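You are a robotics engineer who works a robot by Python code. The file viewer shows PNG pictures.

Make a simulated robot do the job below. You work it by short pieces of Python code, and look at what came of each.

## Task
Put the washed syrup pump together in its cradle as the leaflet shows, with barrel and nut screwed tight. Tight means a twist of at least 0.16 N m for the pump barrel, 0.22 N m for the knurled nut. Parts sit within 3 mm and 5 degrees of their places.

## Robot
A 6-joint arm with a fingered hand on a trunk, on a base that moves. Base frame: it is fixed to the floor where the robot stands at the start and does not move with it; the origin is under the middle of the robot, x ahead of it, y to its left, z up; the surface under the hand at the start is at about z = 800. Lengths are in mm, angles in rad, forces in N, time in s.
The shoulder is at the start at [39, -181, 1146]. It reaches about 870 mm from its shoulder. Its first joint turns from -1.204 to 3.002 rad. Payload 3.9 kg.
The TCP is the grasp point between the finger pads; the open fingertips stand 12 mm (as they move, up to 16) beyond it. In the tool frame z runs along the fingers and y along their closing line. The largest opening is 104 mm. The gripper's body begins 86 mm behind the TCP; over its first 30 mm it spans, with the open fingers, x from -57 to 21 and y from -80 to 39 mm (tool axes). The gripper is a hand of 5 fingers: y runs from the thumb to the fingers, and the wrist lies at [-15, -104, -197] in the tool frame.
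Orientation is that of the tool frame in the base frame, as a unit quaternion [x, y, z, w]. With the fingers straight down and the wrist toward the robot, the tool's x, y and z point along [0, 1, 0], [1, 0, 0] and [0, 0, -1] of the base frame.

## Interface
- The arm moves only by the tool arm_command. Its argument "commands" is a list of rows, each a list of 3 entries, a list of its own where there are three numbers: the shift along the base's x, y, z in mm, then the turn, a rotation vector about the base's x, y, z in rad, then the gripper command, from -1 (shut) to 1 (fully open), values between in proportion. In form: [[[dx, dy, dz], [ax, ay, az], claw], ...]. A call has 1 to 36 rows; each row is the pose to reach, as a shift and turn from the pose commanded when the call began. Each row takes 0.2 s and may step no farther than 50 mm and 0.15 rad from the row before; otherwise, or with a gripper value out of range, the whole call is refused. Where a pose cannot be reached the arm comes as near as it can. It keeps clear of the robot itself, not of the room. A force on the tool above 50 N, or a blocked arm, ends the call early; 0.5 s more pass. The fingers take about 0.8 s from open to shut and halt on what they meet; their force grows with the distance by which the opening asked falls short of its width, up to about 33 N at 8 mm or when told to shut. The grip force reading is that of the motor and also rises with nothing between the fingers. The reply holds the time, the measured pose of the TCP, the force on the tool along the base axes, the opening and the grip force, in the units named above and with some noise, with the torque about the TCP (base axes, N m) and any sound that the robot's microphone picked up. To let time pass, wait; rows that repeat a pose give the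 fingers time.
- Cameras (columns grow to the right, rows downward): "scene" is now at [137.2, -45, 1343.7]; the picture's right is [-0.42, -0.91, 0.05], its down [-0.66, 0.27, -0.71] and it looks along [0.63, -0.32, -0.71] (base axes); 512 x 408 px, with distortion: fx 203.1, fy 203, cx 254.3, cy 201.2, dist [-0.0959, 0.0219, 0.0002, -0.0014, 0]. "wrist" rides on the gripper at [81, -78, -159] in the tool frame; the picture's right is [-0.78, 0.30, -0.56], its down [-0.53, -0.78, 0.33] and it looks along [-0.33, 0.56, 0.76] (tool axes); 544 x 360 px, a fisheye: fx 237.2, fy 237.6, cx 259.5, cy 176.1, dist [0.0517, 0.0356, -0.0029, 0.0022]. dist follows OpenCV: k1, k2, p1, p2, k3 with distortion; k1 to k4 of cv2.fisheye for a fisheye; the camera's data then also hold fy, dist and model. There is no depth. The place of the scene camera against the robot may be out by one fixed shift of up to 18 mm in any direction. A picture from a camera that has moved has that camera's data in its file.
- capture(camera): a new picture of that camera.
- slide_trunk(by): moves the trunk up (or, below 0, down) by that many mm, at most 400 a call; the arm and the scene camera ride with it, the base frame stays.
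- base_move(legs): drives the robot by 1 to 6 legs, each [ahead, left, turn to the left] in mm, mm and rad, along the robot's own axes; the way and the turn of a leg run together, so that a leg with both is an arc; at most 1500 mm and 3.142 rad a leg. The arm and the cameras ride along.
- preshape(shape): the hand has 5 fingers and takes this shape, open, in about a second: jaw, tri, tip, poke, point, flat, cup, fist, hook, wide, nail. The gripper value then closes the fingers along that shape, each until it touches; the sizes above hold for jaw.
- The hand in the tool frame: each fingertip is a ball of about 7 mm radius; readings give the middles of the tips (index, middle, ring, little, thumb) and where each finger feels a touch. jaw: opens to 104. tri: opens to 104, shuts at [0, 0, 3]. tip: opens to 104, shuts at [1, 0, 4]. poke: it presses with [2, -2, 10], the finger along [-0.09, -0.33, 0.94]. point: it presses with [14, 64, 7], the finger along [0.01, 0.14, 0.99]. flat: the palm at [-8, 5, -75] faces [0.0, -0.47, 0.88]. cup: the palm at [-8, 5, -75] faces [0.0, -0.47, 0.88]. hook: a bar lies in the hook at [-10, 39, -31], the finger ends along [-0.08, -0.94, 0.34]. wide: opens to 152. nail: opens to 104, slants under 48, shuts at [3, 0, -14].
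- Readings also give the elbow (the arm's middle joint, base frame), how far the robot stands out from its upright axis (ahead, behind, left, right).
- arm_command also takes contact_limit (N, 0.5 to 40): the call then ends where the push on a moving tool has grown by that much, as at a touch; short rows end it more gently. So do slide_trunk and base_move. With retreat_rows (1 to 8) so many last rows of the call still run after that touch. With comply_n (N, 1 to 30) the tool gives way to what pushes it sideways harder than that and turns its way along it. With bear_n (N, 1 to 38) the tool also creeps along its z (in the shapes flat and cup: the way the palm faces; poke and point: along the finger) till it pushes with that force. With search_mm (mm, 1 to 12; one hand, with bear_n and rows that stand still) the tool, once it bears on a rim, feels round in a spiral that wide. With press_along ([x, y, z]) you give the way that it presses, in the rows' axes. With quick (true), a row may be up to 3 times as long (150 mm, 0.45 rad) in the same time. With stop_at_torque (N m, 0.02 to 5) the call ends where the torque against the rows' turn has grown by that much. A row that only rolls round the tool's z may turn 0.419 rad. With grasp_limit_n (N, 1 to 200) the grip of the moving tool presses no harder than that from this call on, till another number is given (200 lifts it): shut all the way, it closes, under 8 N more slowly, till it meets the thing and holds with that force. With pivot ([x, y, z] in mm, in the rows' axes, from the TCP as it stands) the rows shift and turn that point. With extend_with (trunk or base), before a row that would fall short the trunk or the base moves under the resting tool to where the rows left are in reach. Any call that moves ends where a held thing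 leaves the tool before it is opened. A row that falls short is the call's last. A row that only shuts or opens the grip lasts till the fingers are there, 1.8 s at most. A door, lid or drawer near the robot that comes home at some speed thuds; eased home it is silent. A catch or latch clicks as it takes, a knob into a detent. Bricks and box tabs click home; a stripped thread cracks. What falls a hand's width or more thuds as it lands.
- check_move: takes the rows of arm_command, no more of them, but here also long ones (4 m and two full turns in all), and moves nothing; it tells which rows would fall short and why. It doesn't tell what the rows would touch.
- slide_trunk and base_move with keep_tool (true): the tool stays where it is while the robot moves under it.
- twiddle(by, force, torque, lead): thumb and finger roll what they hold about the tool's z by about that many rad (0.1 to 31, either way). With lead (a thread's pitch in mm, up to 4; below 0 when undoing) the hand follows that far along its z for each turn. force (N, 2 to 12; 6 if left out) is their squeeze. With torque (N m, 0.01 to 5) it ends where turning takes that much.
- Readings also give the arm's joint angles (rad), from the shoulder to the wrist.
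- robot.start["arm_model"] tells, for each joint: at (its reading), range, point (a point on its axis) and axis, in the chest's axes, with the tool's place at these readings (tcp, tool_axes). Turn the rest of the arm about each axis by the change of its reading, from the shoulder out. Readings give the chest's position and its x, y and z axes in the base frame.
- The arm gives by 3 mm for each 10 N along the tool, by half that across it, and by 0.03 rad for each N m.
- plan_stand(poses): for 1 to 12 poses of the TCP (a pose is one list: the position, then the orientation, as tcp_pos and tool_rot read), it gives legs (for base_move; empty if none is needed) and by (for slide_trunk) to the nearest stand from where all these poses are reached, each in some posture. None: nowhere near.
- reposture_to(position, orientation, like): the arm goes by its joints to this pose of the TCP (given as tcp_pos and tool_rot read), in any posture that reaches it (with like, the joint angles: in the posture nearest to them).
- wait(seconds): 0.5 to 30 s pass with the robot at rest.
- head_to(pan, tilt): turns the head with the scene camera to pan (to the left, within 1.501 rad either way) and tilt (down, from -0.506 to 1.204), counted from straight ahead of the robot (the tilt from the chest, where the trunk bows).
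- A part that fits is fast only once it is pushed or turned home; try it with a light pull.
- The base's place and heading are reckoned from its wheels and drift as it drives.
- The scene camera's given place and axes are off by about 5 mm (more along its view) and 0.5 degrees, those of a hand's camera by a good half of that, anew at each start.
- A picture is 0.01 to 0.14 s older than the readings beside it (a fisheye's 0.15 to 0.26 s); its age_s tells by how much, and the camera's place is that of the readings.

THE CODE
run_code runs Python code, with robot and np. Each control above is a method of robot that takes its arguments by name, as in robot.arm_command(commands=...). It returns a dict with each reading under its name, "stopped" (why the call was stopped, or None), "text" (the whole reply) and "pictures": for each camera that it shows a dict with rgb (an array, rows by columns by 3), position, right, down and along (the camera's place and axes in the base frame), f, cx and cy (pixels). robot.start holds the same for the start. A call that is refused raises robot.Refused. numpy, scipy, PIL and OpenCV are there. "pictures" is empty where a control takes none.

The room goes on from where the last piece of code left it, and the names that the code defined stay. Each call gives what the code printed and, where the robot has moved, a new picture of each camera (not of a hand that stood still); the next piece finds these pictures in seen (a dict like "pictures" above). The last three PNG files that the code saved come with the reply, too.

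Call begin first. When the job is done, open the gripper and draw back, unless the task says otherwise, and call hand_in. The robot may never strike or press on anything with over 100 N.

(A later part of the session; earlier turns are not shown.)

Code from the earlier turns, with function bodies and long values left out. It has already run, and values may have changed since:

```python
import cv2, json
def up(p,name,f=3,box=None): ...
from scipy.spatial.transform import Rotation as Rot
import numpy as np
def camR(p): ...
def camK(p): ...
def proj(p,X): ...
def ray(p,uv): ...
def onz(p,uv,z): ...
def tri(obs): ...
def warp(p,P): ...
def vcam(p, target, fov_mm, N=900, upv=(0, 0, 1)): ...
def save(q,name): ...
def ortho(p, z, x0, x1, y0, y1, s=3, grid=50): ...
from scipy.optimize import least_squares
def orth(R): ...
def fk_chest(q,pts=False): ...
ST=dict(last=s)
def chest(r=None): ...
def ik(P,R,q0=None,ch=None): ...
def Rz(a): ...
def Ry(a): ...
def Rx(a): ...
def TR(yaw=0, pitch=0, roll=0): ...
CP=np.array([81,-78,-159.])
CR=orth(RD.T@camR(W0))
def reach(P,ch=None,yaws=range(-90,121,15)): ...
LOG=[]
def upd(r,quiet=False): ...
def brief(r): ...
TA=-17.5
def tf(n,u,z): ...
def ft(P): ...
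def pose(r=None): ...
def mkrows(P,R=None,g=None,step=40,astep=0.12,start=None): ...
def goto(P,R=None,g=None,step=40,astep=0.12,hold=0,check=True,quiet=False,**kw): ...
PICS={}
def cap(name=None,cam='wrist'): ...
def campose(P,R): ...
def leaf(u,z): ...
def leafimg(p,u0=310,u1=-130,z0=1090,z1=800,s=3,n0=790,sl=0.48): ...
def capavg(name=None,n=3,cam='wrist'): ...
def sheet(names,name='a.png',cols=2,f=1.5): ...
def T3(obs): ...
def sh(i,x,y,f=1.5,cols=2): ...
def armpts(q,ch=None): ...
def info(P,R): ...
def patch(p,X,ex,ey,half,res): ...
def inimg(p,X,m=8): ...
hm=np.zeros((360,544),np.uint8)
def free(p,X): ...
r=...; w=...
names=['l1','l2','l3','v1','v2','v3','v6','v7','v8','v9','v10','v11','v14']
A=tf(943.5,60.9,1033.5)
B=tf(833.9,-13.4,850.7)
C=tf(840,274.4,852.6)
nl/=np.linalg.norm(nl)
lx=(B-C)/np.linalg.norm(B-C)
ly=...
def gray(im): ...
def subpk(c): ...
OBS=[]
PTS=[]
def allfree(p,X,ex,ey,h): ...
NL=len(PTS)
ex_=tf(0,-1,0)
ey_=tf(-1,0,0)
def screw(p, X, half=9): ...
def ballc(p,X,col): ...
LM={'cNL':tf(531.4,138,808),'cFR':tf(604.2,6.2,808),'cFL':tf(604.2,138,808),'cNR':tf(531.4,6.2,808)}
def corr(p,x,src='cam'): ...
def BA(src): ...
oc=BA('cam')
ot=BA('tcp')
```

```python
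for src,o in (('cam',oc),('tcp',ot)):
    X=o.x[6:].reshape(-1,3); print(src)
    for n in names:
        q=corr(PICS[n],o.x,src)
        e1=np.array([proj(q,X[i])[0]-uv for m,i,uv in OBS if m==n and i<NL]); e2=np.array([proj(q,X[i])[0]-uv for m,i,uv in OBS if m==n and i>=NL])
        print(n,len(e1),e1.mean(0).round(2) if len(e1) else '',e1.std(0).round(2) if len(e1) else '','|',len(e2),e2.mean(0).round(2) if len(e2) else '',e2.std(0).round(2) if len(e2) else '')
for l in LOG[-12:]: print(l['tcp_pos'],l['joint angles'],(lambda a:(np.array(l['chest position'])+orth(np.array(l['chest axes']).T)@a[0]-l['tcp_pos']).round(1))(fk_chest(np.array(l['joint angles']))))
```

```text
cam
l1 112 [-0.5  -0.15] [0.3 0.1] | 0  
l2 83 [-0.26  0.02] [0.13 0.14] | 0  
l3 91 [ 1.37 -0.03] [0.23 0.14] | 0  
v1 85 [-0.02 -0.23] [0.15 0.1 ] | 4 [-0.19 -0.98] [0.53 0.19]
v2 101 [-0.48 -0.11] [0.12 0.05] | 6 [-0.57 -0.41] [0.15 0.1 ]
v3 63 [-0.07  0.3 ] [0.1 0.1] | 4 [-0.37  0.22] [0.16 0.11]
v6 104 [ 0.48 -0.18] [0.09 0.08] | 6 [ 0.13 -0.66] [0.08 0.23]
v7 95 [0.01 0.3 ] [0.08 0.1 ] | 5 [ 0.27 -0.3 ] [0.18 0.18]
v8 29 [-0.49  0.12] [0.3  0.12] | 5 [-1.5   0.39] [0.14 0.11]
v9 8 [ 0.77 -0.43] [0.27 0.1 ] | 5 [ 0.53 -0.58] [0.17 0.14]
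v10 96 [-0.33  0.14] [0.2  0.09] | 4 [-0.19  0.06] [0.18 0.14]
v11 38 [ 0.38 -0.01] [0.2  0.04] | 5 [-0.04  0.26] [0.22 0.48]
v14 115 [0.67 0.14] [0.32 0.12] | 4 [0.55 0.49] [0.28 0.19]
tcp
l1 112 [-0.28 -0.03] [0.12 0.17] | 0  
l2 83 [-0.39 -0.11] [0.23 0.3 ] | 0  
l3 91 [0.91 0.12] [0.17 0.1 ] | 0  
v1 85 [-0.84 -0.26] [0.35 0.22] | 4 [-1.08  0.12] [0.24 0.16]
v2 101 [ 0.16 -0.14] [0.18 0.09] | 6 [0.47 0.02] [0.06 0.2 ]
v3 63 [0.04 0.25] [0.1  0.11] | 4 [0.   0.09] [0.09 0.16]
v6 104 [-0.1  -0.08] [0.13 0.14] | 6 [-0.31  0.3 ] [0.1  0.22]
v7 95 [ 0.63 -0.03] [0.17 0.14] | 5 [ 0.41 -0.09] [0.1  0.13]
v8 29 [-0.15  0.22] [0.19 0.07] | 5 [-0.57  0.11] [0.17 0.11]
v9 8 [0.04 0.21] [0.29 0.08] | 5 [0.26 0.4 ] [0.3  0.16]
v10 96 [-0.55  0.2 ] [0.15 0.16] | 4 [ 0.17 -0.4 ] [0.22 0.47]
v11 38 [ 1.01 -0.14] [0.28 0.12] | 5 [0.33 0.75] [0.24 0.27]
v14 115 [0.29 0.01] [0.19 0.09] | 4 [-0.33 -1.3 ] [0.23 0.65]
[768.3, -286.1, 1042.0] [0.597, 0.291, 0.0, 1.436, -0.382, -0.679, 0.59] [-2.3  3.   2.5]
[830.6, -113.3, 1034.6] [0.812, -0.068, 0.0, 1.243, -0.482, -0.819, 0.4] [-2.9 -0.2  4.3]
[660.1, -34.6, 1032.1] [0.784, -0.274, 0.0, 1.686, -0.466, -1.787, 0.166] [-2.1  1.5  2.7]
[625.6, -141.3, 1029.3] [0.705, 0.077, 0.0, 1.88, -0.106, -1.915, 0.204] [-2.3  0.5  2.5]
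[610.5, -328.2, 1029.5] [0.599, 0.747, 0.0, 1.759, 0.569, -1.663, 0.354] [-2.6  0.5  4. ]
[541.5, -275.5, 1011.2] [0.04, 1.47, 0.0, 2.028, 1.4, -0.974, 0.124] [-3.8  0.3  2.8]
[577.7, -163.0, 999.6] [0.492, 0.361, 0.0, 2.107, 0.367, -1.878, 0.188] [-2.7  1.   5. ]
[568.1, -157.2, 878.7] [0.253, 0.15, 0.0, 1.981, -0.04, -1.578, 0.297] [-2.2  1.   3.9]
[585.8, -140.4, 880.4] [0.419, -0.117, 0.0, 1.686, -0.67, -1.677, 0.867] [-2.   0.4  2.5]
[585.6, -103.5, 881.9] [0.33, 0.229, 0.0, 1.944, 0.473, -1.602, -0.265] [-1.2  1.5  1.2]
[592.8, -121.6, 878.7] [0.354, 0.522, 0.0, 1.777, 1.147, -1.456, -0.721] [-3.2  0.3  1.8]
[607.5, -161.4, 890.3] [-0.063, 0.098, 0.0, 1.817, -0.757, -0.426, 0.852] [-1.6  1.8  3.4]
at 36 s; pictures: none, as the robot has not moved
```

```python
def corr(p,x,src='mix'):
    q=dict(p); Rc=camR(p); pos=p['position']
    if src!='cam' and 'tcp' in p:
        P,R=p['tcp']; al=.5 if src=='mix' else 1.
        pos=pos+al*(P+R@CP-pos); Rc=Rc@Rot.from_rotvec(al*Rot.from_matrix(Rc.T@R@CR).as_rotvec()).as_matrix()
    q['position']=pos+Rc@x[:3]; Rn=Rc@Rot.from_rotvec(x[3:6]/200).as_matrix()
    q['right'],q['down'],q['along']=Rn.T
    return q
def nudge(p,d):
    # pose error: shift of the tool (mm) and turn about the wrist (mm at 200)
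    q=dict(p); Rw=Rot.from_rotvec(d[3:6]/200).as_matrix(); c=p['position']
    q['position']=c+d[:3]; Rn=Rw@camR(p); q['right'],q['down'],q['along']=Rn.T; return q
by={n:([i for m,i,uv in OBS if m==n],np.array([uv for m,i,uv in OBS if m==n])) for n in names}
NV=len(names)
def res(x):
    X=x[6+6*NV:].reshape(-1,3); o=[]
    for k,n in enumerate(names):
        i,uv=by[n]; w=np.where(np.array(i)<NL,1/.35,1/.2)[:,None]
        o.append(((proj(nudge(corr(PICS[n],x),x[6+6*k:12+6*k]),X[i])-uv)*w).ravel())
    D=x[6:6+6*NV].reshape(-1,6)
    return np.concatenate(o+[(D/np.array([.7,.7,.7,.4,.4,.4])).ravel(),x[:6]/np.array([3,3,3,1,1,1])])
ob=least_squares(res,np.r_[np.zeros(6+6*NV),oc.x[6:]],loss='soft_l1',max_nfev=25)
XC=ob.x[:6]; print(XC); print(ob.x[6:6+6*NV].reshape(-1,6)); MAP=ob.x[6+6*NV:].reshape(-1,3)
print(np.array([ft(X) for X in MAP[NL:]])); print(np.sqrt(np.mean(ob.fun**2)))
V={n:nudge(corr(PICS[n],XC),ob.x[6+6*k:12+6*k]) for k,n in enumerate(names)}
def side(p,n,u,z0,z1,hw,s=5,grid=10):
    # picture on the vertical plane through (n,u) that faces the camera, with a mm grid
    c=tf(n,u,0); a=c-p['position']; a[2]=0; a/=np.linalg.norm(a); r=np.cross(a,[0,0,1])
    xs=np.arange(-hw,hw,1/s); zs=np.arange(z1,z0,-1/s)
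    P=c+xs[None,:,None]*r+zs[:,None,None]*np.array([0,0,1.])
    im=warp(p,P).copy()
    for z in np.arange(np.ceil(z0/grid)*grid,z1,grid):
        v=int(round((z1-z)*s)); cv2.line(im,(0,v),(6,v),(255,255,0),1); cv2.putText(im,str(int(z)),(7,v+4),0,.35,(255,255,0),1)
        for x in np.arange(-20,21,10): cv2.circle(im,(int(round((x+hw)*s)),v),1,(255,0,0) if x else (0,255,0),-1)
    return im
save(np.hstack([side(V['v14'],738,u,790,980,32) for u in (270,204,139,76,16)]),'a.png')
save(np.hstack([side(V['v9'],736,u,790,980,32) for u in (-49,-140,-227)]+[side(V['v14'],736,u,790,980,32) for u in (-140,-227)]),'b.png')
```

```text
[ 1.476  0.903  0.912 -0.01  -1.133 -0.669]
[[ 0.119  0.085 -0.421  0.104 -0.08   0.277]
 [ 0.677  0.233 -0.57   0.028  0.051  0.075]
 [-0.262 -0.974  0.574 -0.233 -0.053 -0.042]
 [-0.045  0.696 -0.684 -0.008 -0.317  0.187]
 [ 0.195 -0.084  0.023  0.089 -0.026  0.231]
 [-0.494 -0.701 -0.016  0.263 -0.06  -0.007]
 [-0.133  0.223  0.416 -0.055 -0.084 -0.114]
 [ 0.556 -0.283 -0.088 -0.026 -0.039 -0.133]
 [-0.43   0.655 -0.165  0.172  0.104 -0.067]
 [-0.225 -0.132  0.433 -0.163  0.193  0.041]
 [ 1.019  0.303 -0.35  -0.107  0.425 -0.001]
 [-0.254 -0.421  0.508 -0.268 -0.199  0.075]
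 [-0.166  0.135  0.286  0.286 -0.033 -0.345]]
[[531.03  138.069 809.047]
 [602.55    6.163 808.975]
 [602.99  138.081 808.605]
 [530.755   6.324 809.008]
 [736.91   77.235 816.309]
 [736.608  17.166 815.719]]
0.21392588647521704
at 36 s; pictures: a.png, b.png
```

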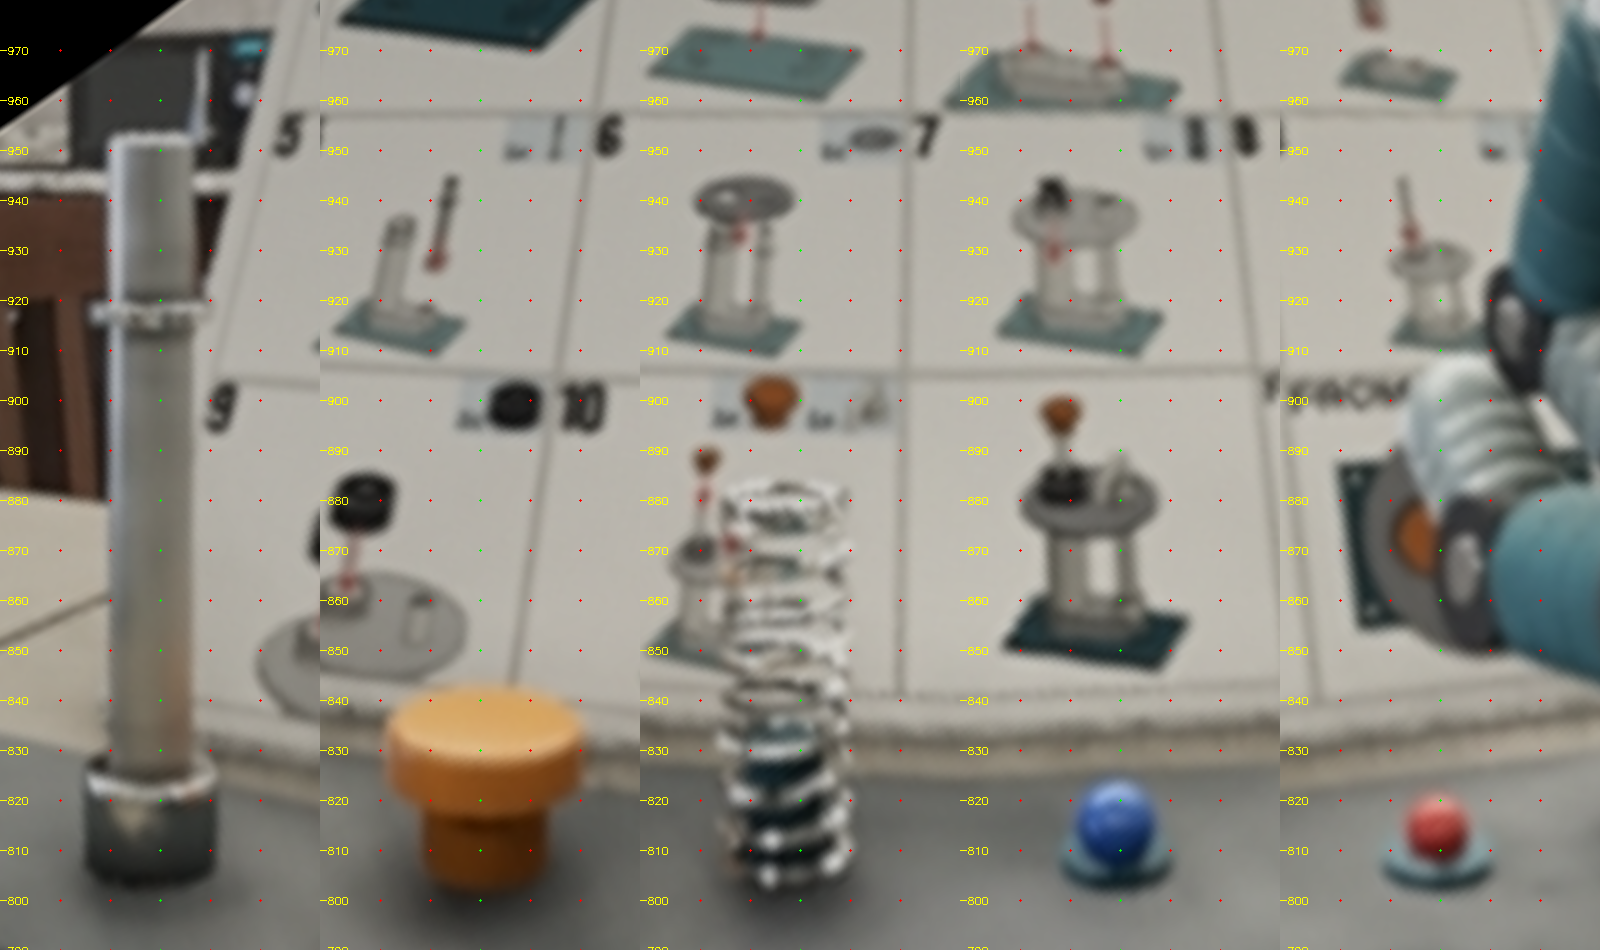

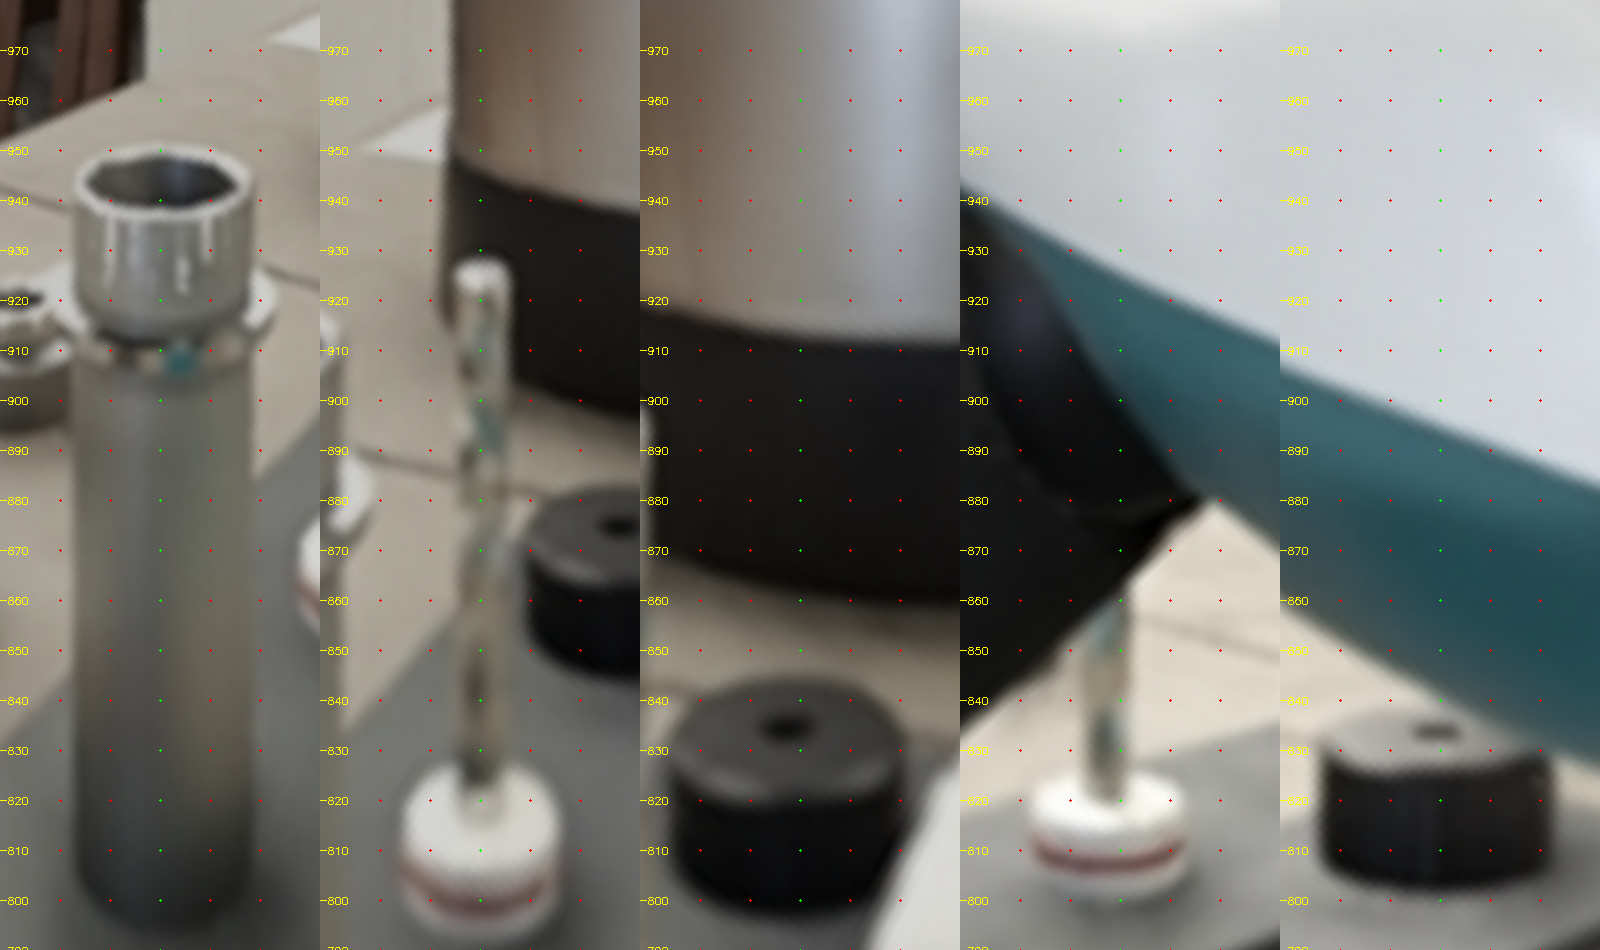

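```python
def quat(R): return Rot.from_matrix(R).as_quat().tolist()
def ps(lst): return robot.plan_stand(poses=[list(P)+quat(R) for P,R in lst])
r=ps([(tf(875,-190,820),TR(-17)),(tf(875,-190,900),TR(-17)),(tf(800,-190,1000),TR(-17))]); print(r['text'])
def look(name,n=3):
    upd(robot.wait(seconds=0.5),True)
    p=capavg(name,n); V[name]=corr(p,XC); return V[name]
for nm,n,u,z,yaw,pit in [('v15',600,-40,990,-17,20),('v16',600,-130,920,-17,10),('v17',610,-250,930,-17,10)]:
    print(nm,*info(tf(n,u,z),TR(yaw,pit)))
```

```text
legs: [[150.0, -75.0, 0.0]]
by: -100.0
v15 [ 0.106  0.56   0.     2.255  0.11  -1.38   0.578] 0.0 elbow [ 210. -163.  952.] wrist [ 434.  -56. 1140.]
v16 [-0.265  1.166  0.     2.076  0.406 -0.948  1.006] 0.0 elbow [ 193. -304. 1096.] wrist [ 463. -146. 1096.]
v17 [-0.342  1.444  0.     1.764  0.739 -0.676  0.901] 39.1 elbow [ 222. -320. 1180.] wrist [ 518. -245. 1105.]
at 36 s; pictures: scene, wrist
```

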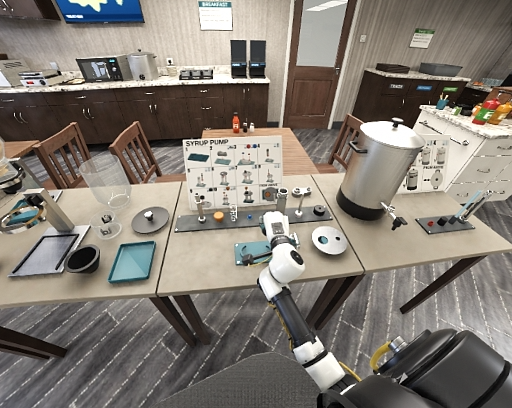

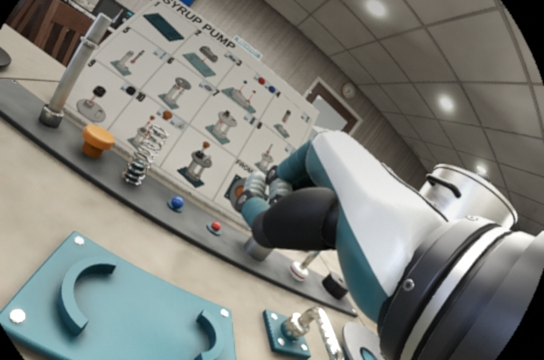

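```python
import time
rb=np.array(ST['last']['robot x, y, heading']); cp,cR=chest()
cpl=Rz(-np.degrees(rb[2]))@(cp-np.r_[rb[:2],0]); cRl=Rz(-np.degrees(rb[2]))@cR
def chest_at(n,u,h,dz=0): 
    return tf(n,u,0)+Rz(h)@cpl+[0,0,dz],Rz(h)@cRl
print('base now',ft(np.r_[rb[:2],0]))
KEY=[('tube',737,271,935,None),('knob',737,203,830,None),('nut',737,-227,822,None),('rod',737,-140,910,None),('lid',576,-215,828,-17),('lidH',576,-215,990,-17),('spout',600,-75,850,-17),('crL',567,72,825,-17),('crB',567,100,960,-17),('crB2',567,100,960,30),('crB3',567,100,960,-60),('crH',567,100,1060,0),('body',875,-190,820,-17)]
def test(n,u,h):
    ch=chest_at(n,u,h); bad=[]
    for nm,a,b,z,yaw in KEY:
        e=min(ik(tf(a,b,z),TR(y),[0.5,0.2,0,1.7,0,-1.5,0],ch)[1] for y in ([yaw] if yaw is not None else [-17]))
        if e>1: bad.append(f'{nm}:{e:.0f}')
    return bad
t=time.time()
for h in (0,-9,-17.5):
  for n in (20,60,100):
    for u in (60,110,160,210):
        print(h,n,u,test(n,u,h))
print(time.time()-t)
```

```text
base now [ 41.934 160.645   0.   ]
0 20 60 ['tube:19', 'knob:12', 'crB:12', 'crB3:31', 'body:65']
0 20 110 ['lidH:14', 'crB3:5', 'body:71']
0 20 160 ['lidH:30', 'crH:11', 'body:80']
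0 20 210 ['nut:3', 'lidH:39', 'crH:13', 'body:91']
0 60 60 ['tube:5', 'lidH:15', 'crL:2', 'crB:32', 'crB3:53', 'crH:15', 'body:34']
0 60 110 ['lidH:38', 'crB:5', 'crB3:27', 'crH:7', 'body:40']
0 60 160 ['lid:5', 'lidH:56', 'crH:23', 'body:49']
0 60 210 ['lid:17', 'lidH:66', 'crH:22', 'body:61']
0 100 60 ['tube:33', 'lidH:34', 'crL:21', 'crB:50', 'crB3:74', 'crH:41', 'body:4']
0 100 110 ['tube:14', 'lid:8', 'lidH:59', 'crB:23', 'crB3:47', 'crH:22', 'body:10']
0 100 160 ['lid:29', 'lidH:80', 'crB3:19', 'crH:27', 'body:20']
0 100 210 ['lid:43', 'lidH:93', 'crH:25', 'body:32']
-9 20 60 ['tube:66', 'knob:34', 'crL:21', 'crB:51', 'crB3:78', 'crH:34', 'body:87']
-9 20 110 ['tube:31', 'knob:17', 'crB:24', 'crB3:51', 'crH:7', 'body:93']
-9 20 160 ['tube:3', 'knob:3', 'nut:5', 'crB3:22', 'body:101']
-9 20 210 ['nut:19', 'crH:5', 'body:111']
-9 60 60 ['tube:69', 'knob:17', 'crL:38', 'crB:68', 'crB2:14', 'crB3:98', 'crH:51', 'body:55']
-9 60 110 ['tube:38', 'crL:9', 'crB:40', 'crB3:70', 'crH:23', 'body:61']
-9 60 160 ['tube:18', 'crB:11', 'crB3:40', 'crH:6', 'body:69']
-9 60 210 ['lidH:9', 'crB3:9', 'crH:20', 'body:80']
-9 100 60 ['tube:83', 'knob:37', 'crL:54', 'crB:84', 'crB2:29', 'crB3:116', 'crH:71', 'body:24']
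-9 100 110 ['tube:60', 'knob:18', 'lidH:5', 'crL:25', 'crB:55', 'crB2:1', 'crB3:87', 'crH:46', 'body:30']
-9 100 160 ['tube:41', 'lidH:24', 'crB:26', 'crB2:1', 'crB3:57', 'crH:25', 'body:39']
-9 100 210 ['tube:17', 'lidH:37', 'crB3:26', 'crH:29', 'body:50']
-17.5 20 60 ['tube:129', 'knob:86', 'nut:4', 'crL:58', 'crB:89', 'crB2:33', 'crB3:123', 'crH:71', 'body:110']
-17.5 20 110 ['tube:95', 'knob:50', 'nut:12', 'crL:29', 'crB:61', 'crB2:5', 'crB3:95', 'crH:43', 'body:115']
-17.5 20 160 ['tube:60', 'knob:23', 'nut:23', 'crB:31', 'crB3:65', 'crH:13', 'body:122']
-17.5 20 210 ['tube:25', 'knob:12', 'nut:37', 'crB3:33', 'body:132']
-17.5 60 60 ['tube:130', 'knob:82', 'crL:72', 'crB:104', 'crB2:47', 'crB3:140', 'crH:86', 'body:77']
-17.5 60 110 ['tube:97', 'knob:47', 'crL:43', 'crB:74', 'crB2:19', 'crB3:111', 'crH:57', 'body:82']
-17.5 60 160 ['tube:66', 'knob:13', 'crL:12', 'crB:44', 'crB3:80', 'crH:27', 'body:90']
-17.5 60 210 ['tube:39', 'nut:9', 'crB:13', 'crB3:48', 'crH:4', 'body:100']
-17.5 100 60 ['tube:136', 'knob:88', 'crL:85', 'crB:117', 'crB2:61', 'crB3:155', 'crH:102', 'body:45']
-17.5 100 110 ['tube:108', 'knob:60', 'crL:55', 'crB:87', 'crB2:31', 'crB3:125', 'crH:74', 'body:50']
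-17.5 100 160 ['tube:82', 'knob:37', 'crL:24', 'crB:56', 'crB2:2', 'crB3:94', 'crH:47', 'body:59']
-17.5 100 210 ['tube:61', 'knob:11', 'crB:25', 'crB2:4', 'crB3:61', 'crH:25', 'body:70']
11.623364925384521
at 36 s; pictures: none, as the robot has not moved
```

```python
for nm,n,u,z,yaw,pit in [('v15',620,0,960,-17,20),('v16',615,-130,930,-25,10),('v17',640,-190,990,-40,10)]:
    print(nm,*info(tf(n,u,z),TR(yaw,pit)))
    r=goto(tf(n,u,z),TR(yaw,pit),hold=2)
    if r: look(nm)
sheet(['v15','v16','v17'])
```

```text
v15 [ 0.204  0.258  0.     2.121 -0.07  -1.342  0.366] 0.0 elbow [215. -66. 919.] wrist [ 454.  -16. 1110.]
t 37.3 p [591.3, -187.2, 960.6] F [-0.4, -0.4, 0.3] T [0.02, -0.02, 0.0] gap 0.0 gf 0.0 | stopped: None | mean force: [-0.53, 0.29, -0.39] ; joints allow a turn about the tool's z of: [1.571, -2.094]
v16 [-0.031  0.899  0.     2.05   0.327 -1.229  0.853] 0.0 elbow [ 204. -254. 1021.] wrist [ 477. -127. 1106.]
t 39.3 p [545.5, -308.8, 930.7] F [0.4, -0.3, -0.3] T [-0.01, -0.02, -0.01] gap 0.0 gf 0.1 | stopped: None | mean force: [-0.17, -0.35, -0.11] ; joints allow a turn about the tool's z of: [1.396, -0.175]
v17 [ 0.122  1.015  0.     1.977  0.38  -1.419  1.005] 0.0 elbow [ 239. -268. 1055.] wrist [ 507. -151. 1166.]
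t 41.8 p [556.4, -369.8, 986.9] F [0.6, 0.5, -0.2] T [-0.02, -0.03, -0.04] gap 0.0 gf 0.0 | stopped: None | mean force: [0.16, -0.07, 0.28] ; joints allow a turn about the tool's z of: [1.047, -0.175]
at 42 s; pictures: scene, wrist, a.png
```

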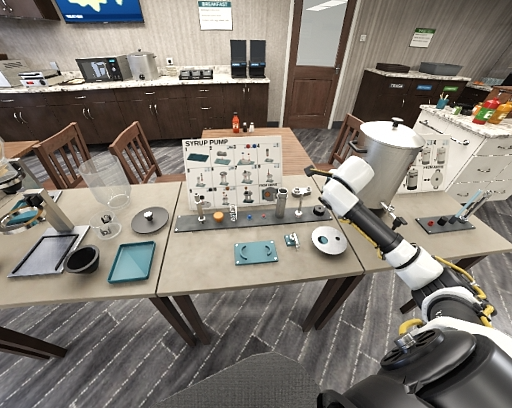

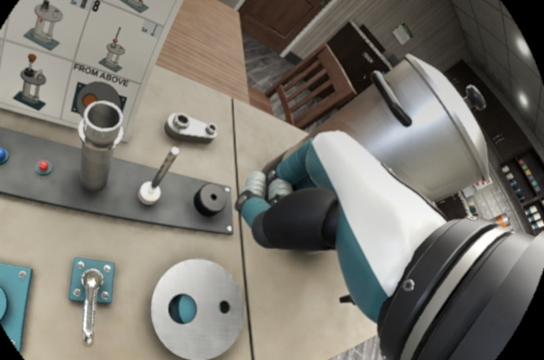

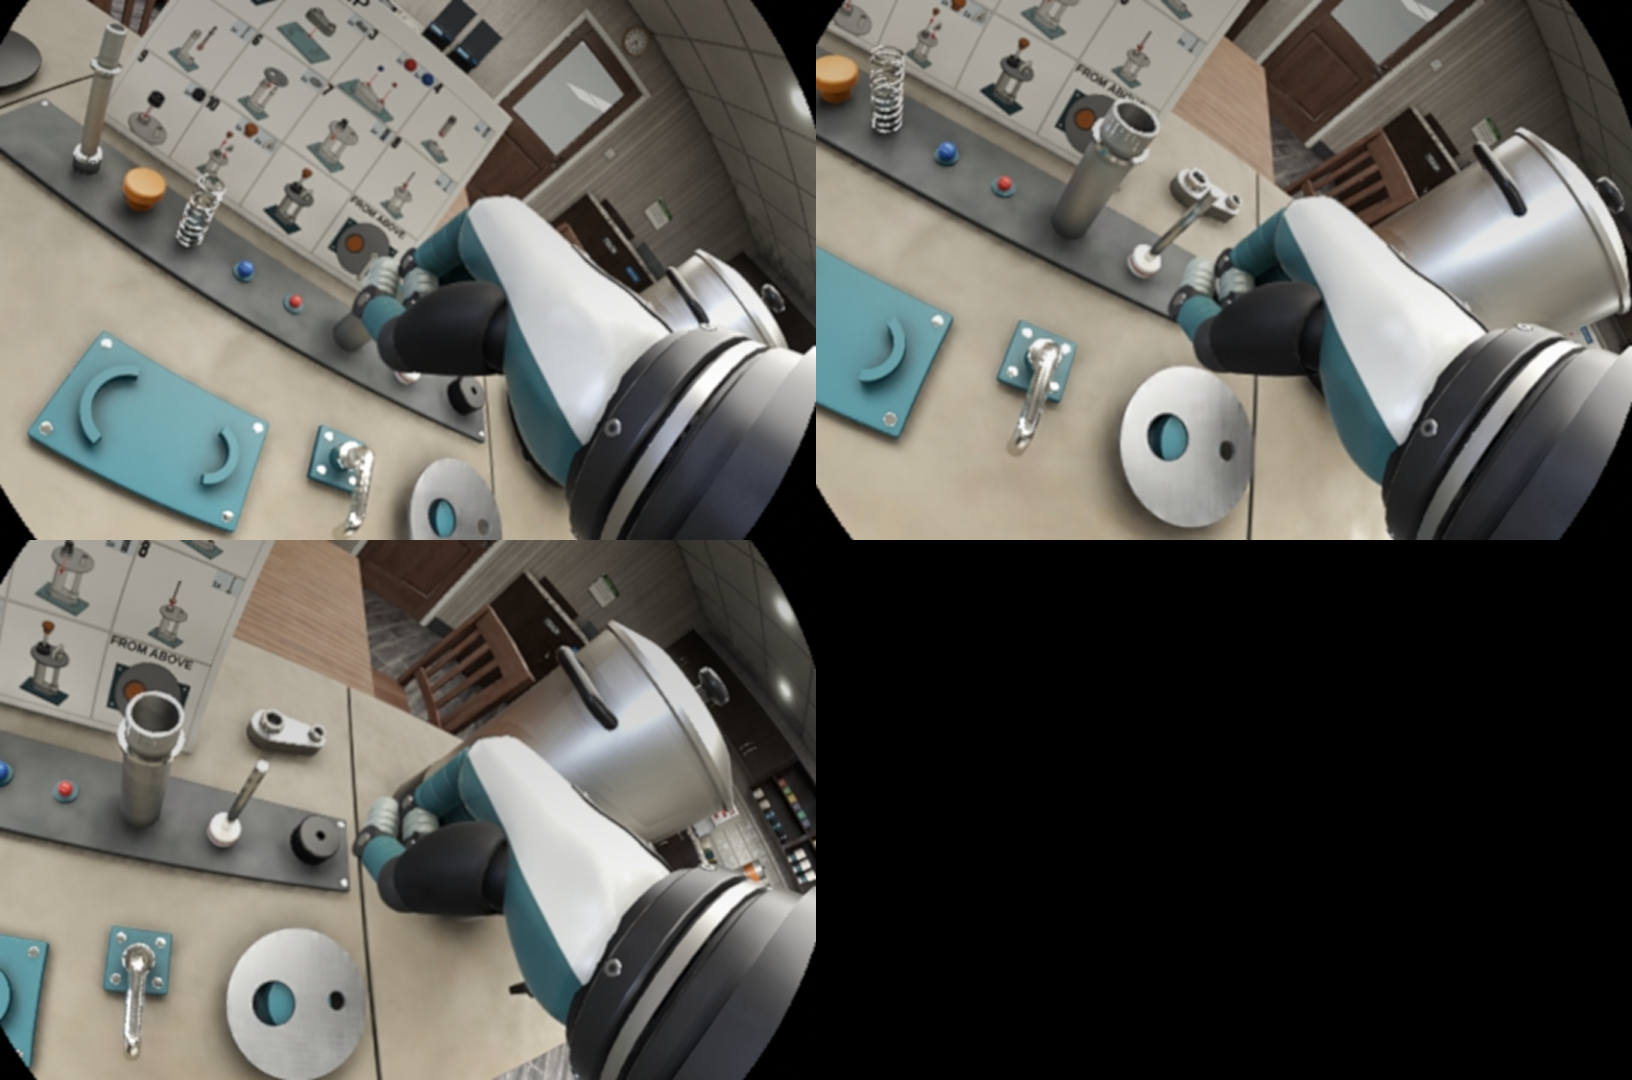

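```python
# landmark templates on the leaflet
LP=MAP[:NL]; c0=LP.mean(0); _,_,Vt=np.linalg.svd(LP-c0); nl=Vt[2]
TEMPL=[]
for i in range(NL):
    refs=[n for n,j,uv in OBS if j==i and n[0]=='l']; ref=min(refs,key=lambda n:np.linalg.norm(V[n]['position']-MAP[i]))
    TEMPL.append(cv2.GaussianBlur(gray(patch(V[ref],MAP[i],lx,ly,16,.5)),(0,0),1.5))
SCREWS=[MAP[NL+k] for k in range(4)]
def localize(p,sig=(.8,.4),sr=7,verbose=True,screws=True):
    q=p
    for it in range(2):
        X=[];U=[];Wt=[]
        for i in range(NL):
            if not all(inimg(q,MAP[i]+a*16*lx+b*16*ly,3) for a in(-1,1) for b in (-1,1)): continue
            d,mx=subpk(cv2.matchTemplate(gray(patch(q,MAP[i],lx,ly,16+(sr if it==0 else 3),.5)),TEMPL[i],cv2.TM_CCOEFF_NORMED))
            if mx>.9: X.append(MAP[i]);U.append(proj(q,MAP[i]+.5*(d[0]*lx+d[1]*ly))[0]);Wt.append(1/.4)
        k=len(X)
        if screws:
          for Xs in SCREWS:
            if not inimg(q,Xs,10): continue
            im=patch(q,Xs,ex_,ey_,9,.5).astype(float); g=np.arange(-9,9.1,.5); rr=np.hypot(*np.meshgrid(g,g)); c=((im[...,1]+im[...,2])/2-im[...,0])[(rr>5.5)&(rr<7)]
            if np.percentile(c,15)<18 or np.std(c)>14: continue
            uv=screw(q,Xs)
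            if uv is not None and np.linalg.norm(uv-proj(q,Xs)[0])<(5 if it==0 else 1.5): X.append(Xs);U.append(uv);Wt.append(1/.2)
        if len(X)<2: 
            if verbose: print('no landmarks')
            return p,np.zeros(6)
        X=np.array(X);U=np.array(U);Wt=np.array(Wt)[:,None]
        f=lambda d:np.r_[((proj(nudge(p,d),X)-U)*Wt).ravel(),d[:3]/sig[0],d[3:]/sig[1]]
        o=least_squares(f,np.zeros(6),loss='soft_l1'); q=nudge(p,o.x)
    if verbose: print('loc: leaflet',k,'screws',len(X)-k,'shift(n,u,z)',ft(o.x[:3]).round(1),'rot deg',np.degrees(ft(o.x[3:])/200).round(2),'rms',np.sqrt(np.mean((proj(q,X)-U)**2)).round(2))
    return q,o.x
for n in ('v15','v16','v17'): V[n],_=localize(V[n])
def top(p,n,u,z,hn,hu,s=5,grid=10,circ=()):
    ns=np.arange(n+hn,n-hn,-1/s); us=np.arange(u+hu,u-hu,-1/s)
    P=np.stack(np.broadcast_arrays(ns[:,None],us[None,:],z+0.),-1)@Rz(TA).T
    im=warp(p,P).copy()
    if grid:
      for a in np.arange(np.ceil((n-hn)/grid)*grid,n+hn,grid):
        v=int(round((n+hn-a)*s)); cv2.putText(im,str(int(a)),(1,v+4),0,.35,(255,255,0),1)
        for b in np.arange(np.ceil((u-hu)/grid)*grid,u+hu,grid): cv2.circle(im,(int(round((u+hu-b)*s)),v),1,(255,0,0),-1)
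      for b in np.arange(np.ceil((u-hu)/grid)*grid,u+hu,grid): cv2.putText(im,str(int(b)),(int(round((u+hu-b)*s))-12,10),0,.35,(255,255,0),1)
    for (a,b,r) in circ: cv2.circle(im,(int(round((u+hu-b)*s*16)),int(round((n+hn-a)*s*16))),int(round(r*s*16)),(255,0,255),1,cv2.LINE_AA,4)
    return im
def grid(ims,cols):
    ims=list(ims)
    H=max(i.shape[0] for i in ims); W=max(i.shape[1] for i in ims)
    ims=[cv2.copyMakeBorder(i,0,H-i.shape[0]+2,0,W-i.shape[1]+2,cv2.BORDER_CONSTANT) for i in ims]
    while len(ims)%cols: ims.append(np.zeros_like(ims[0]))
    return np.vstack([np.hstack(ims[i:i+cols]) for i in range(0,len(ims),cols)])
save(grid([top(V[n],567,72,818,48,78) for n in ('v8','v9','v10','v11')],2),'a.png')
save(grid([top(V[n],576,-205,828,75,75,4) for n in ('v16','v17','v6','v3')],2),'b.png')
save(grid([top(V[n],875,-190,822,45,70) for n in ('v16','v17','l2','l1')],2),'c.png')
```

```text
loc: leaflet 113 screws 4 shift(n,u,z) [-0.4  0.3  0.4] rot deg [ 0.   -0.03 -0.03] rms 0.07
loc: leaflet 24 screws 2 shift(n,u,z) [-0.5  0.2  0.6] rot deg [ 0.06 -0.04  0.07] rms 0.08
loc: leaflet 24 screws 1 shift(n,u,z) [-0.   0.4 -0.7] rot deg [0.02 0.03 0.07] rms 0.07
at 42 s; pictures: a.png, b.png, c.png
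```

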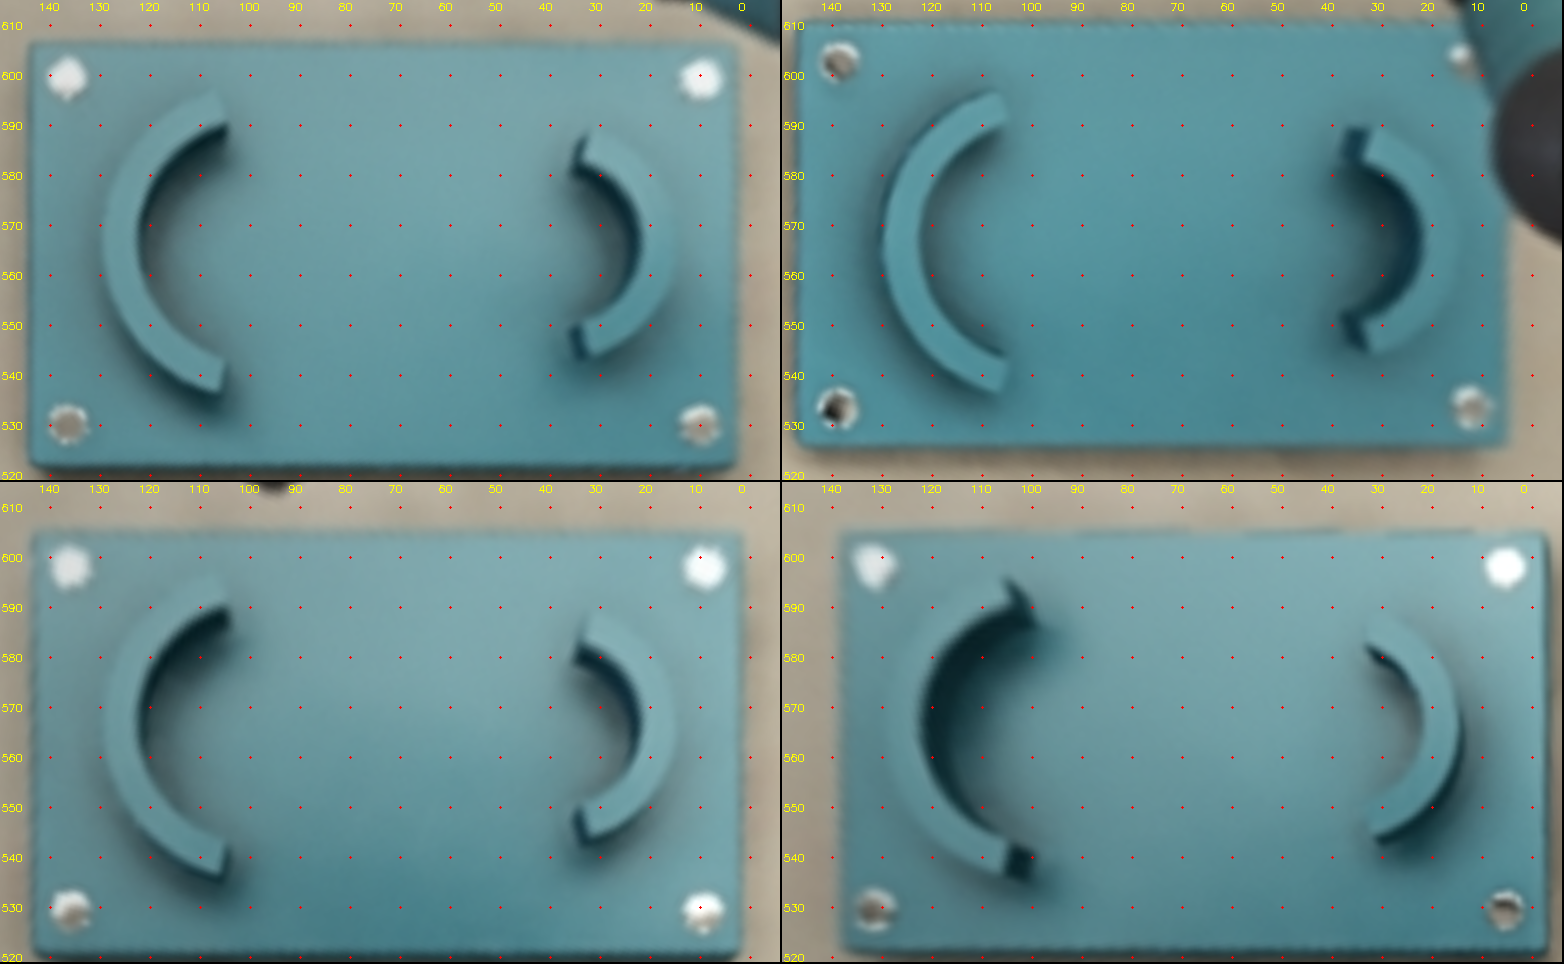

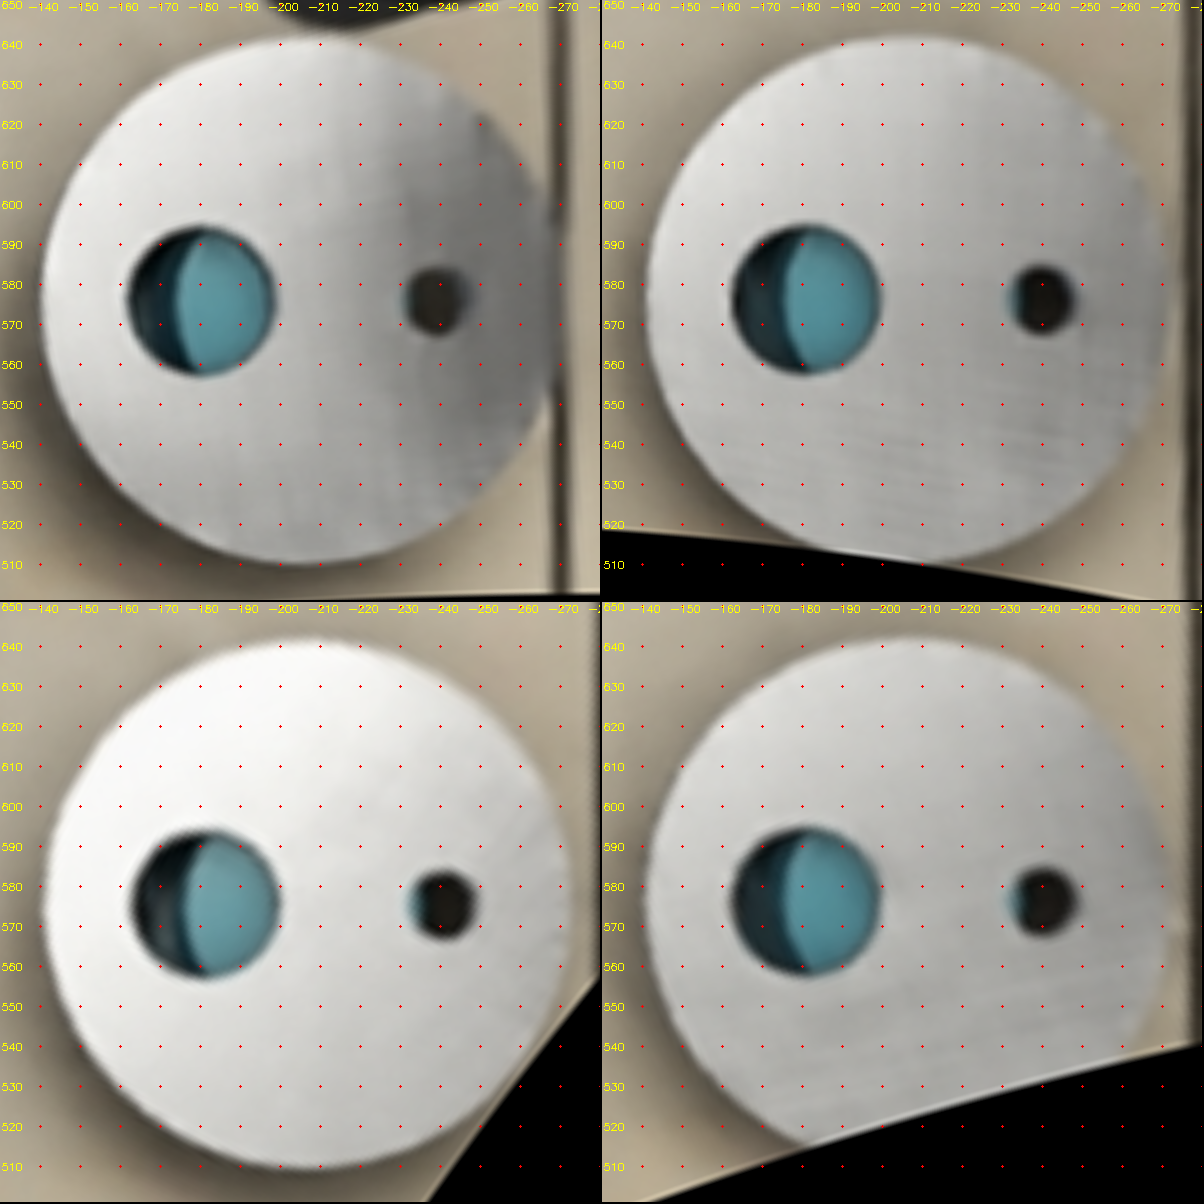

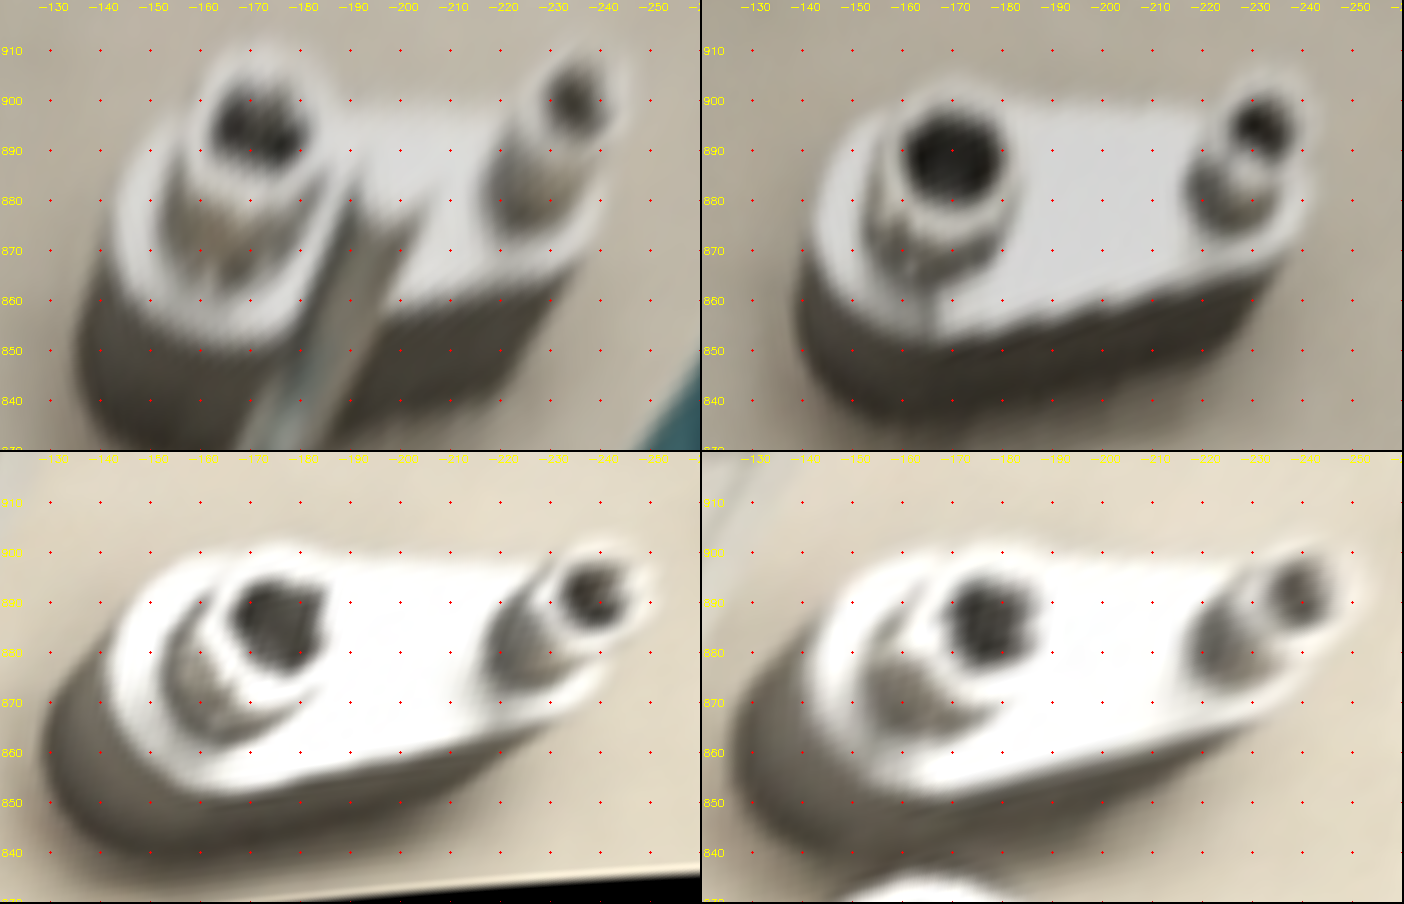

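```python
r=goto(tf(600,40,1000),TR(-17.5),hold=1)
def grip(g,hold=0,quiet=True,**kw):
    r=robot.arm_command(commands=[[[0,0,0],[0,0,0],float(g)]]*(1+hold),**kw); ST['g']=g; return upd(r,quiet)
TAB={}; shp=[]
for shape in ('tri','tip','nail','wide','jaw'):
    upd(robot.preshape(shape=shape),True); TAB[shape]=[]
    print(shape)
    for g in ((1,.75,.5,0) if shape=='wide' else (1,.2,-.2,-.5,-.75,-1)):
        r=grip(g); TAB[shape].append((g,r['finger_gap'],r['fingertips'])); print(' ',g,r['finger_gap'],r['fingertips'])
        if g==(-.5 if shape!='wide' else .75): cap('h_'+shape); shp.append('h_'+shape)
sheet(shp)
```

```text
t 44.1 p [585.4, -146.0, 998.5] F [0.1, -1.4, 0.8] T [0.06, -0.01, 0.02] gap 0.0 gf 0.0 | stopped: None | joints allow a turn about the tool's z of: [1.047, -1.571]
tri
  1 100.0 [[8.8, 57.5, 3.0], [-8.3, 58.1, 4.1], [-25.3, -7.8, -54.4], [-36.9, -7.7, -60.9], [-0.2, -60.0, 1.9]]
  0.2 60.2 [[8.7, 38.7, 4.2], [-8.7, 38.7, 4.1], [-25.3, -7.8, -54.4], [-36.7, -8.0, -62.3], [-0.1, -38.7, 2.7]]
  -0.2 40.6 [[7.6, 28.1, 3.0], [-8.8, 27.4, 3.9], [-25.3, -7.8, -54.4], [-36.7, -8.0, -62.3], [0.5, -29.2, 3.1]]
  -0.5 24.7 [[9.4, 19.8, 3.0], [-8.8, 19.0, 4.3], [-25.1, -6.6, -55.6], [-34.9, -8.5, -61.9], [0.0, -17.4, 1.5]]
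  -0.75 11.7 [[8.5, 13.0, 3.7], [-9.5, 13.3, 3.2], [-25.5, -6.8, -55.2], [-34.9, -8.5, -61.9], [0.4, -12.7, 3.0]]
  -1 0.1 [[9.7, 3.0, 3.9], [-8.3, 3.0, 2.9], [-25.1, -7.5, -58.2], [-36.3, -7.6, -64.0], [0.5, 0.1, 2.0]]
tip
  1 93.6 [[0.2, 58.8, 1.9], [-8.5, -4.1, -47.5], [-23.3, -6.9, -56.2], [-36.0, -8.9, -62.0], [-0.3, -60.1, 2.2]]
  0.2 51.8 [[-0.1, 29.4, 3.5], [-8.8, -4.2, -47.7], [-25.2, -7.6, -56.2], [-36.7, -8.2, -63.3], [0.0, -33.9, 3.7]]
  -0.2 40.3 [[0.1, 25.9, 4.0], [-9.4, -4.3, -46.7], [-25.0, -7.2, -55.5], [-36.1, -8.2, -60.2], [-0.4, -27.8, 3.7]]
  -0.5 24.2 [[0.0, 18.9, 3.6], [-9.4, -4.3, -46.7], [-25.3, -7.1, -55.8], [-35.5, -7.7, -62.2], [0.1, -19.9, 3.2]]
  -0.75 9.6 [[0.9, 11.6, 4.0], [-9.3, -3.9, -47.9], [-25.3, -7.1, -55.8], [-36.5, -8.3, -61.8], [-0.4, -12.4, 3.7]]
  -1 0.1 [[0.8, 5.2, 3.8], [-8.7, -4.1, -49.7], [-25.3, -7.9, -57.3], [-35.7, -7.9, -63.6], [-0.8, -2.8, 1.7]]
nail
  1 100.0 [[0.4, 55.1, 4.1], [-8.6, -3.4, -46.9], [-24.5, -6.6, -55.1], [-37.2, -7.8, -62.4], [-0.1, -58.6, 2.2]]
  0.2 61.7 [[0.0, 38.4, -3.0], [-9.5, -4.0, -47.0], [-24.5, -6.6, -55.1], [-35.6, -8.2, -62.2], [-1.5, -38.8, -3.7]]
  -0.2 41.6 [[1.3, 27.8, -14.3], [-9.5, -4.0, -47.0], [-23.8, -7.1, -54.5], [-35.6, -8.2, -62.2], [0.8, -28.0, -15.0]]
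  -0.5 25.0 [[3.1, 18.9, -13.8], [-9.5, -4.0, -47.0], [-24.9, -7.3, -54.7], [-35.6, -8.2, -62.2], [2.4, -21.1, -14.9]]
  -0.75 13.2 [[1.8, 13.7, -13.8], [-9.5, -4.0, -47.0], [-24.9, -7.3, -54.7], [-36.7, -8.0, -62.1], [2.2, -13.7, -14.6]]
  -1 0.0 [[4.0, 3.7, -13.7], [-8.9, -3.4, -48.2], [-24.1, -7.1, -57.0], [-37.0, -7.8, -61.8], [1.7, -5.6, -14.6]]
wide
  1 151.9 [[6.3, 83.2, -15.0], [-11.1, 83.1, -13.6], [-28.2, 83.9, -17.5], [-46.6, 78.0, -37.8], [1.0, -83.2, -15.3]]
  0.75 132.1 [[5.2, 73.2, -6.1], [-10.4, 72.2, -4.2], [-27.9, 73.8, -8.7], [-43.9, 69.5, -31.0], [-0.4, -73.4, -7.0]]
  0.5 113.2 [[7.0, 62.9, -0.4], [-10.9, 63.7, 1.3], [-27.3, 65.2, -2.9], [-44.1, 61.6, -23.1], [0.2, -65.2, -1.2]]
  0 77.0 [[5.2, 43.8, 4.9], [-10.6, 45.2, 4.5], [-26.6, 46.3, 0.7], [-41.6, 46.1, -13.9], [-0.3, -44.5, 3.3]]
jaw
  1 98.0 [[6.1, 56.4, 3.9], [-11.3, 59.3, 4.2], [-26.6, 59.6, 0.1], [-41.5, 53.8, -17.1], [0.1, -60.4, 2.1]]
  0.2 60.6 [[6.3, 37.7, 3.9], [-10.4, 38.0, 4.1], [-27.5, 38.5, 0.6], [-43.1, 41.2, -12.6], [0.3, -36.8, 3.0]]
  -0.2 39.7 [[6.3, 26.8, 3.8], [-11.5, 28.4, 3.7], [-26.9, 27.4, 0.3], [-42.5, 30.3, -12.4], [0.4, -29.6, 2.2]]
  -0.5 23.6 [[6.3, 17.0, 2.9], [-11.3, 20.2, 4.1], [-26.8, 20.9, -0.4], [-43.9, 22.7, -12.7], [0.6, -16.5, 2.1]]
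  -0.75 13.6 [[5.7, 9.3, 1.0], [-10.2, 11.0, 3.4], [-27.2, 13.7, 0.7], [-42.7, 15.8, -12.0], [1.5, -6.0, 0.1]]
  -1 0.0 [[6.9, 4.1, 3.6], [-10.9, 0.6, 2.8], [-26.9, 2.9, -0.6], [-43.0, 5.4, -12.0], [0.0, -1.5, 1.6]]
at 80 s; pictures: scene, wrist, a.png
```

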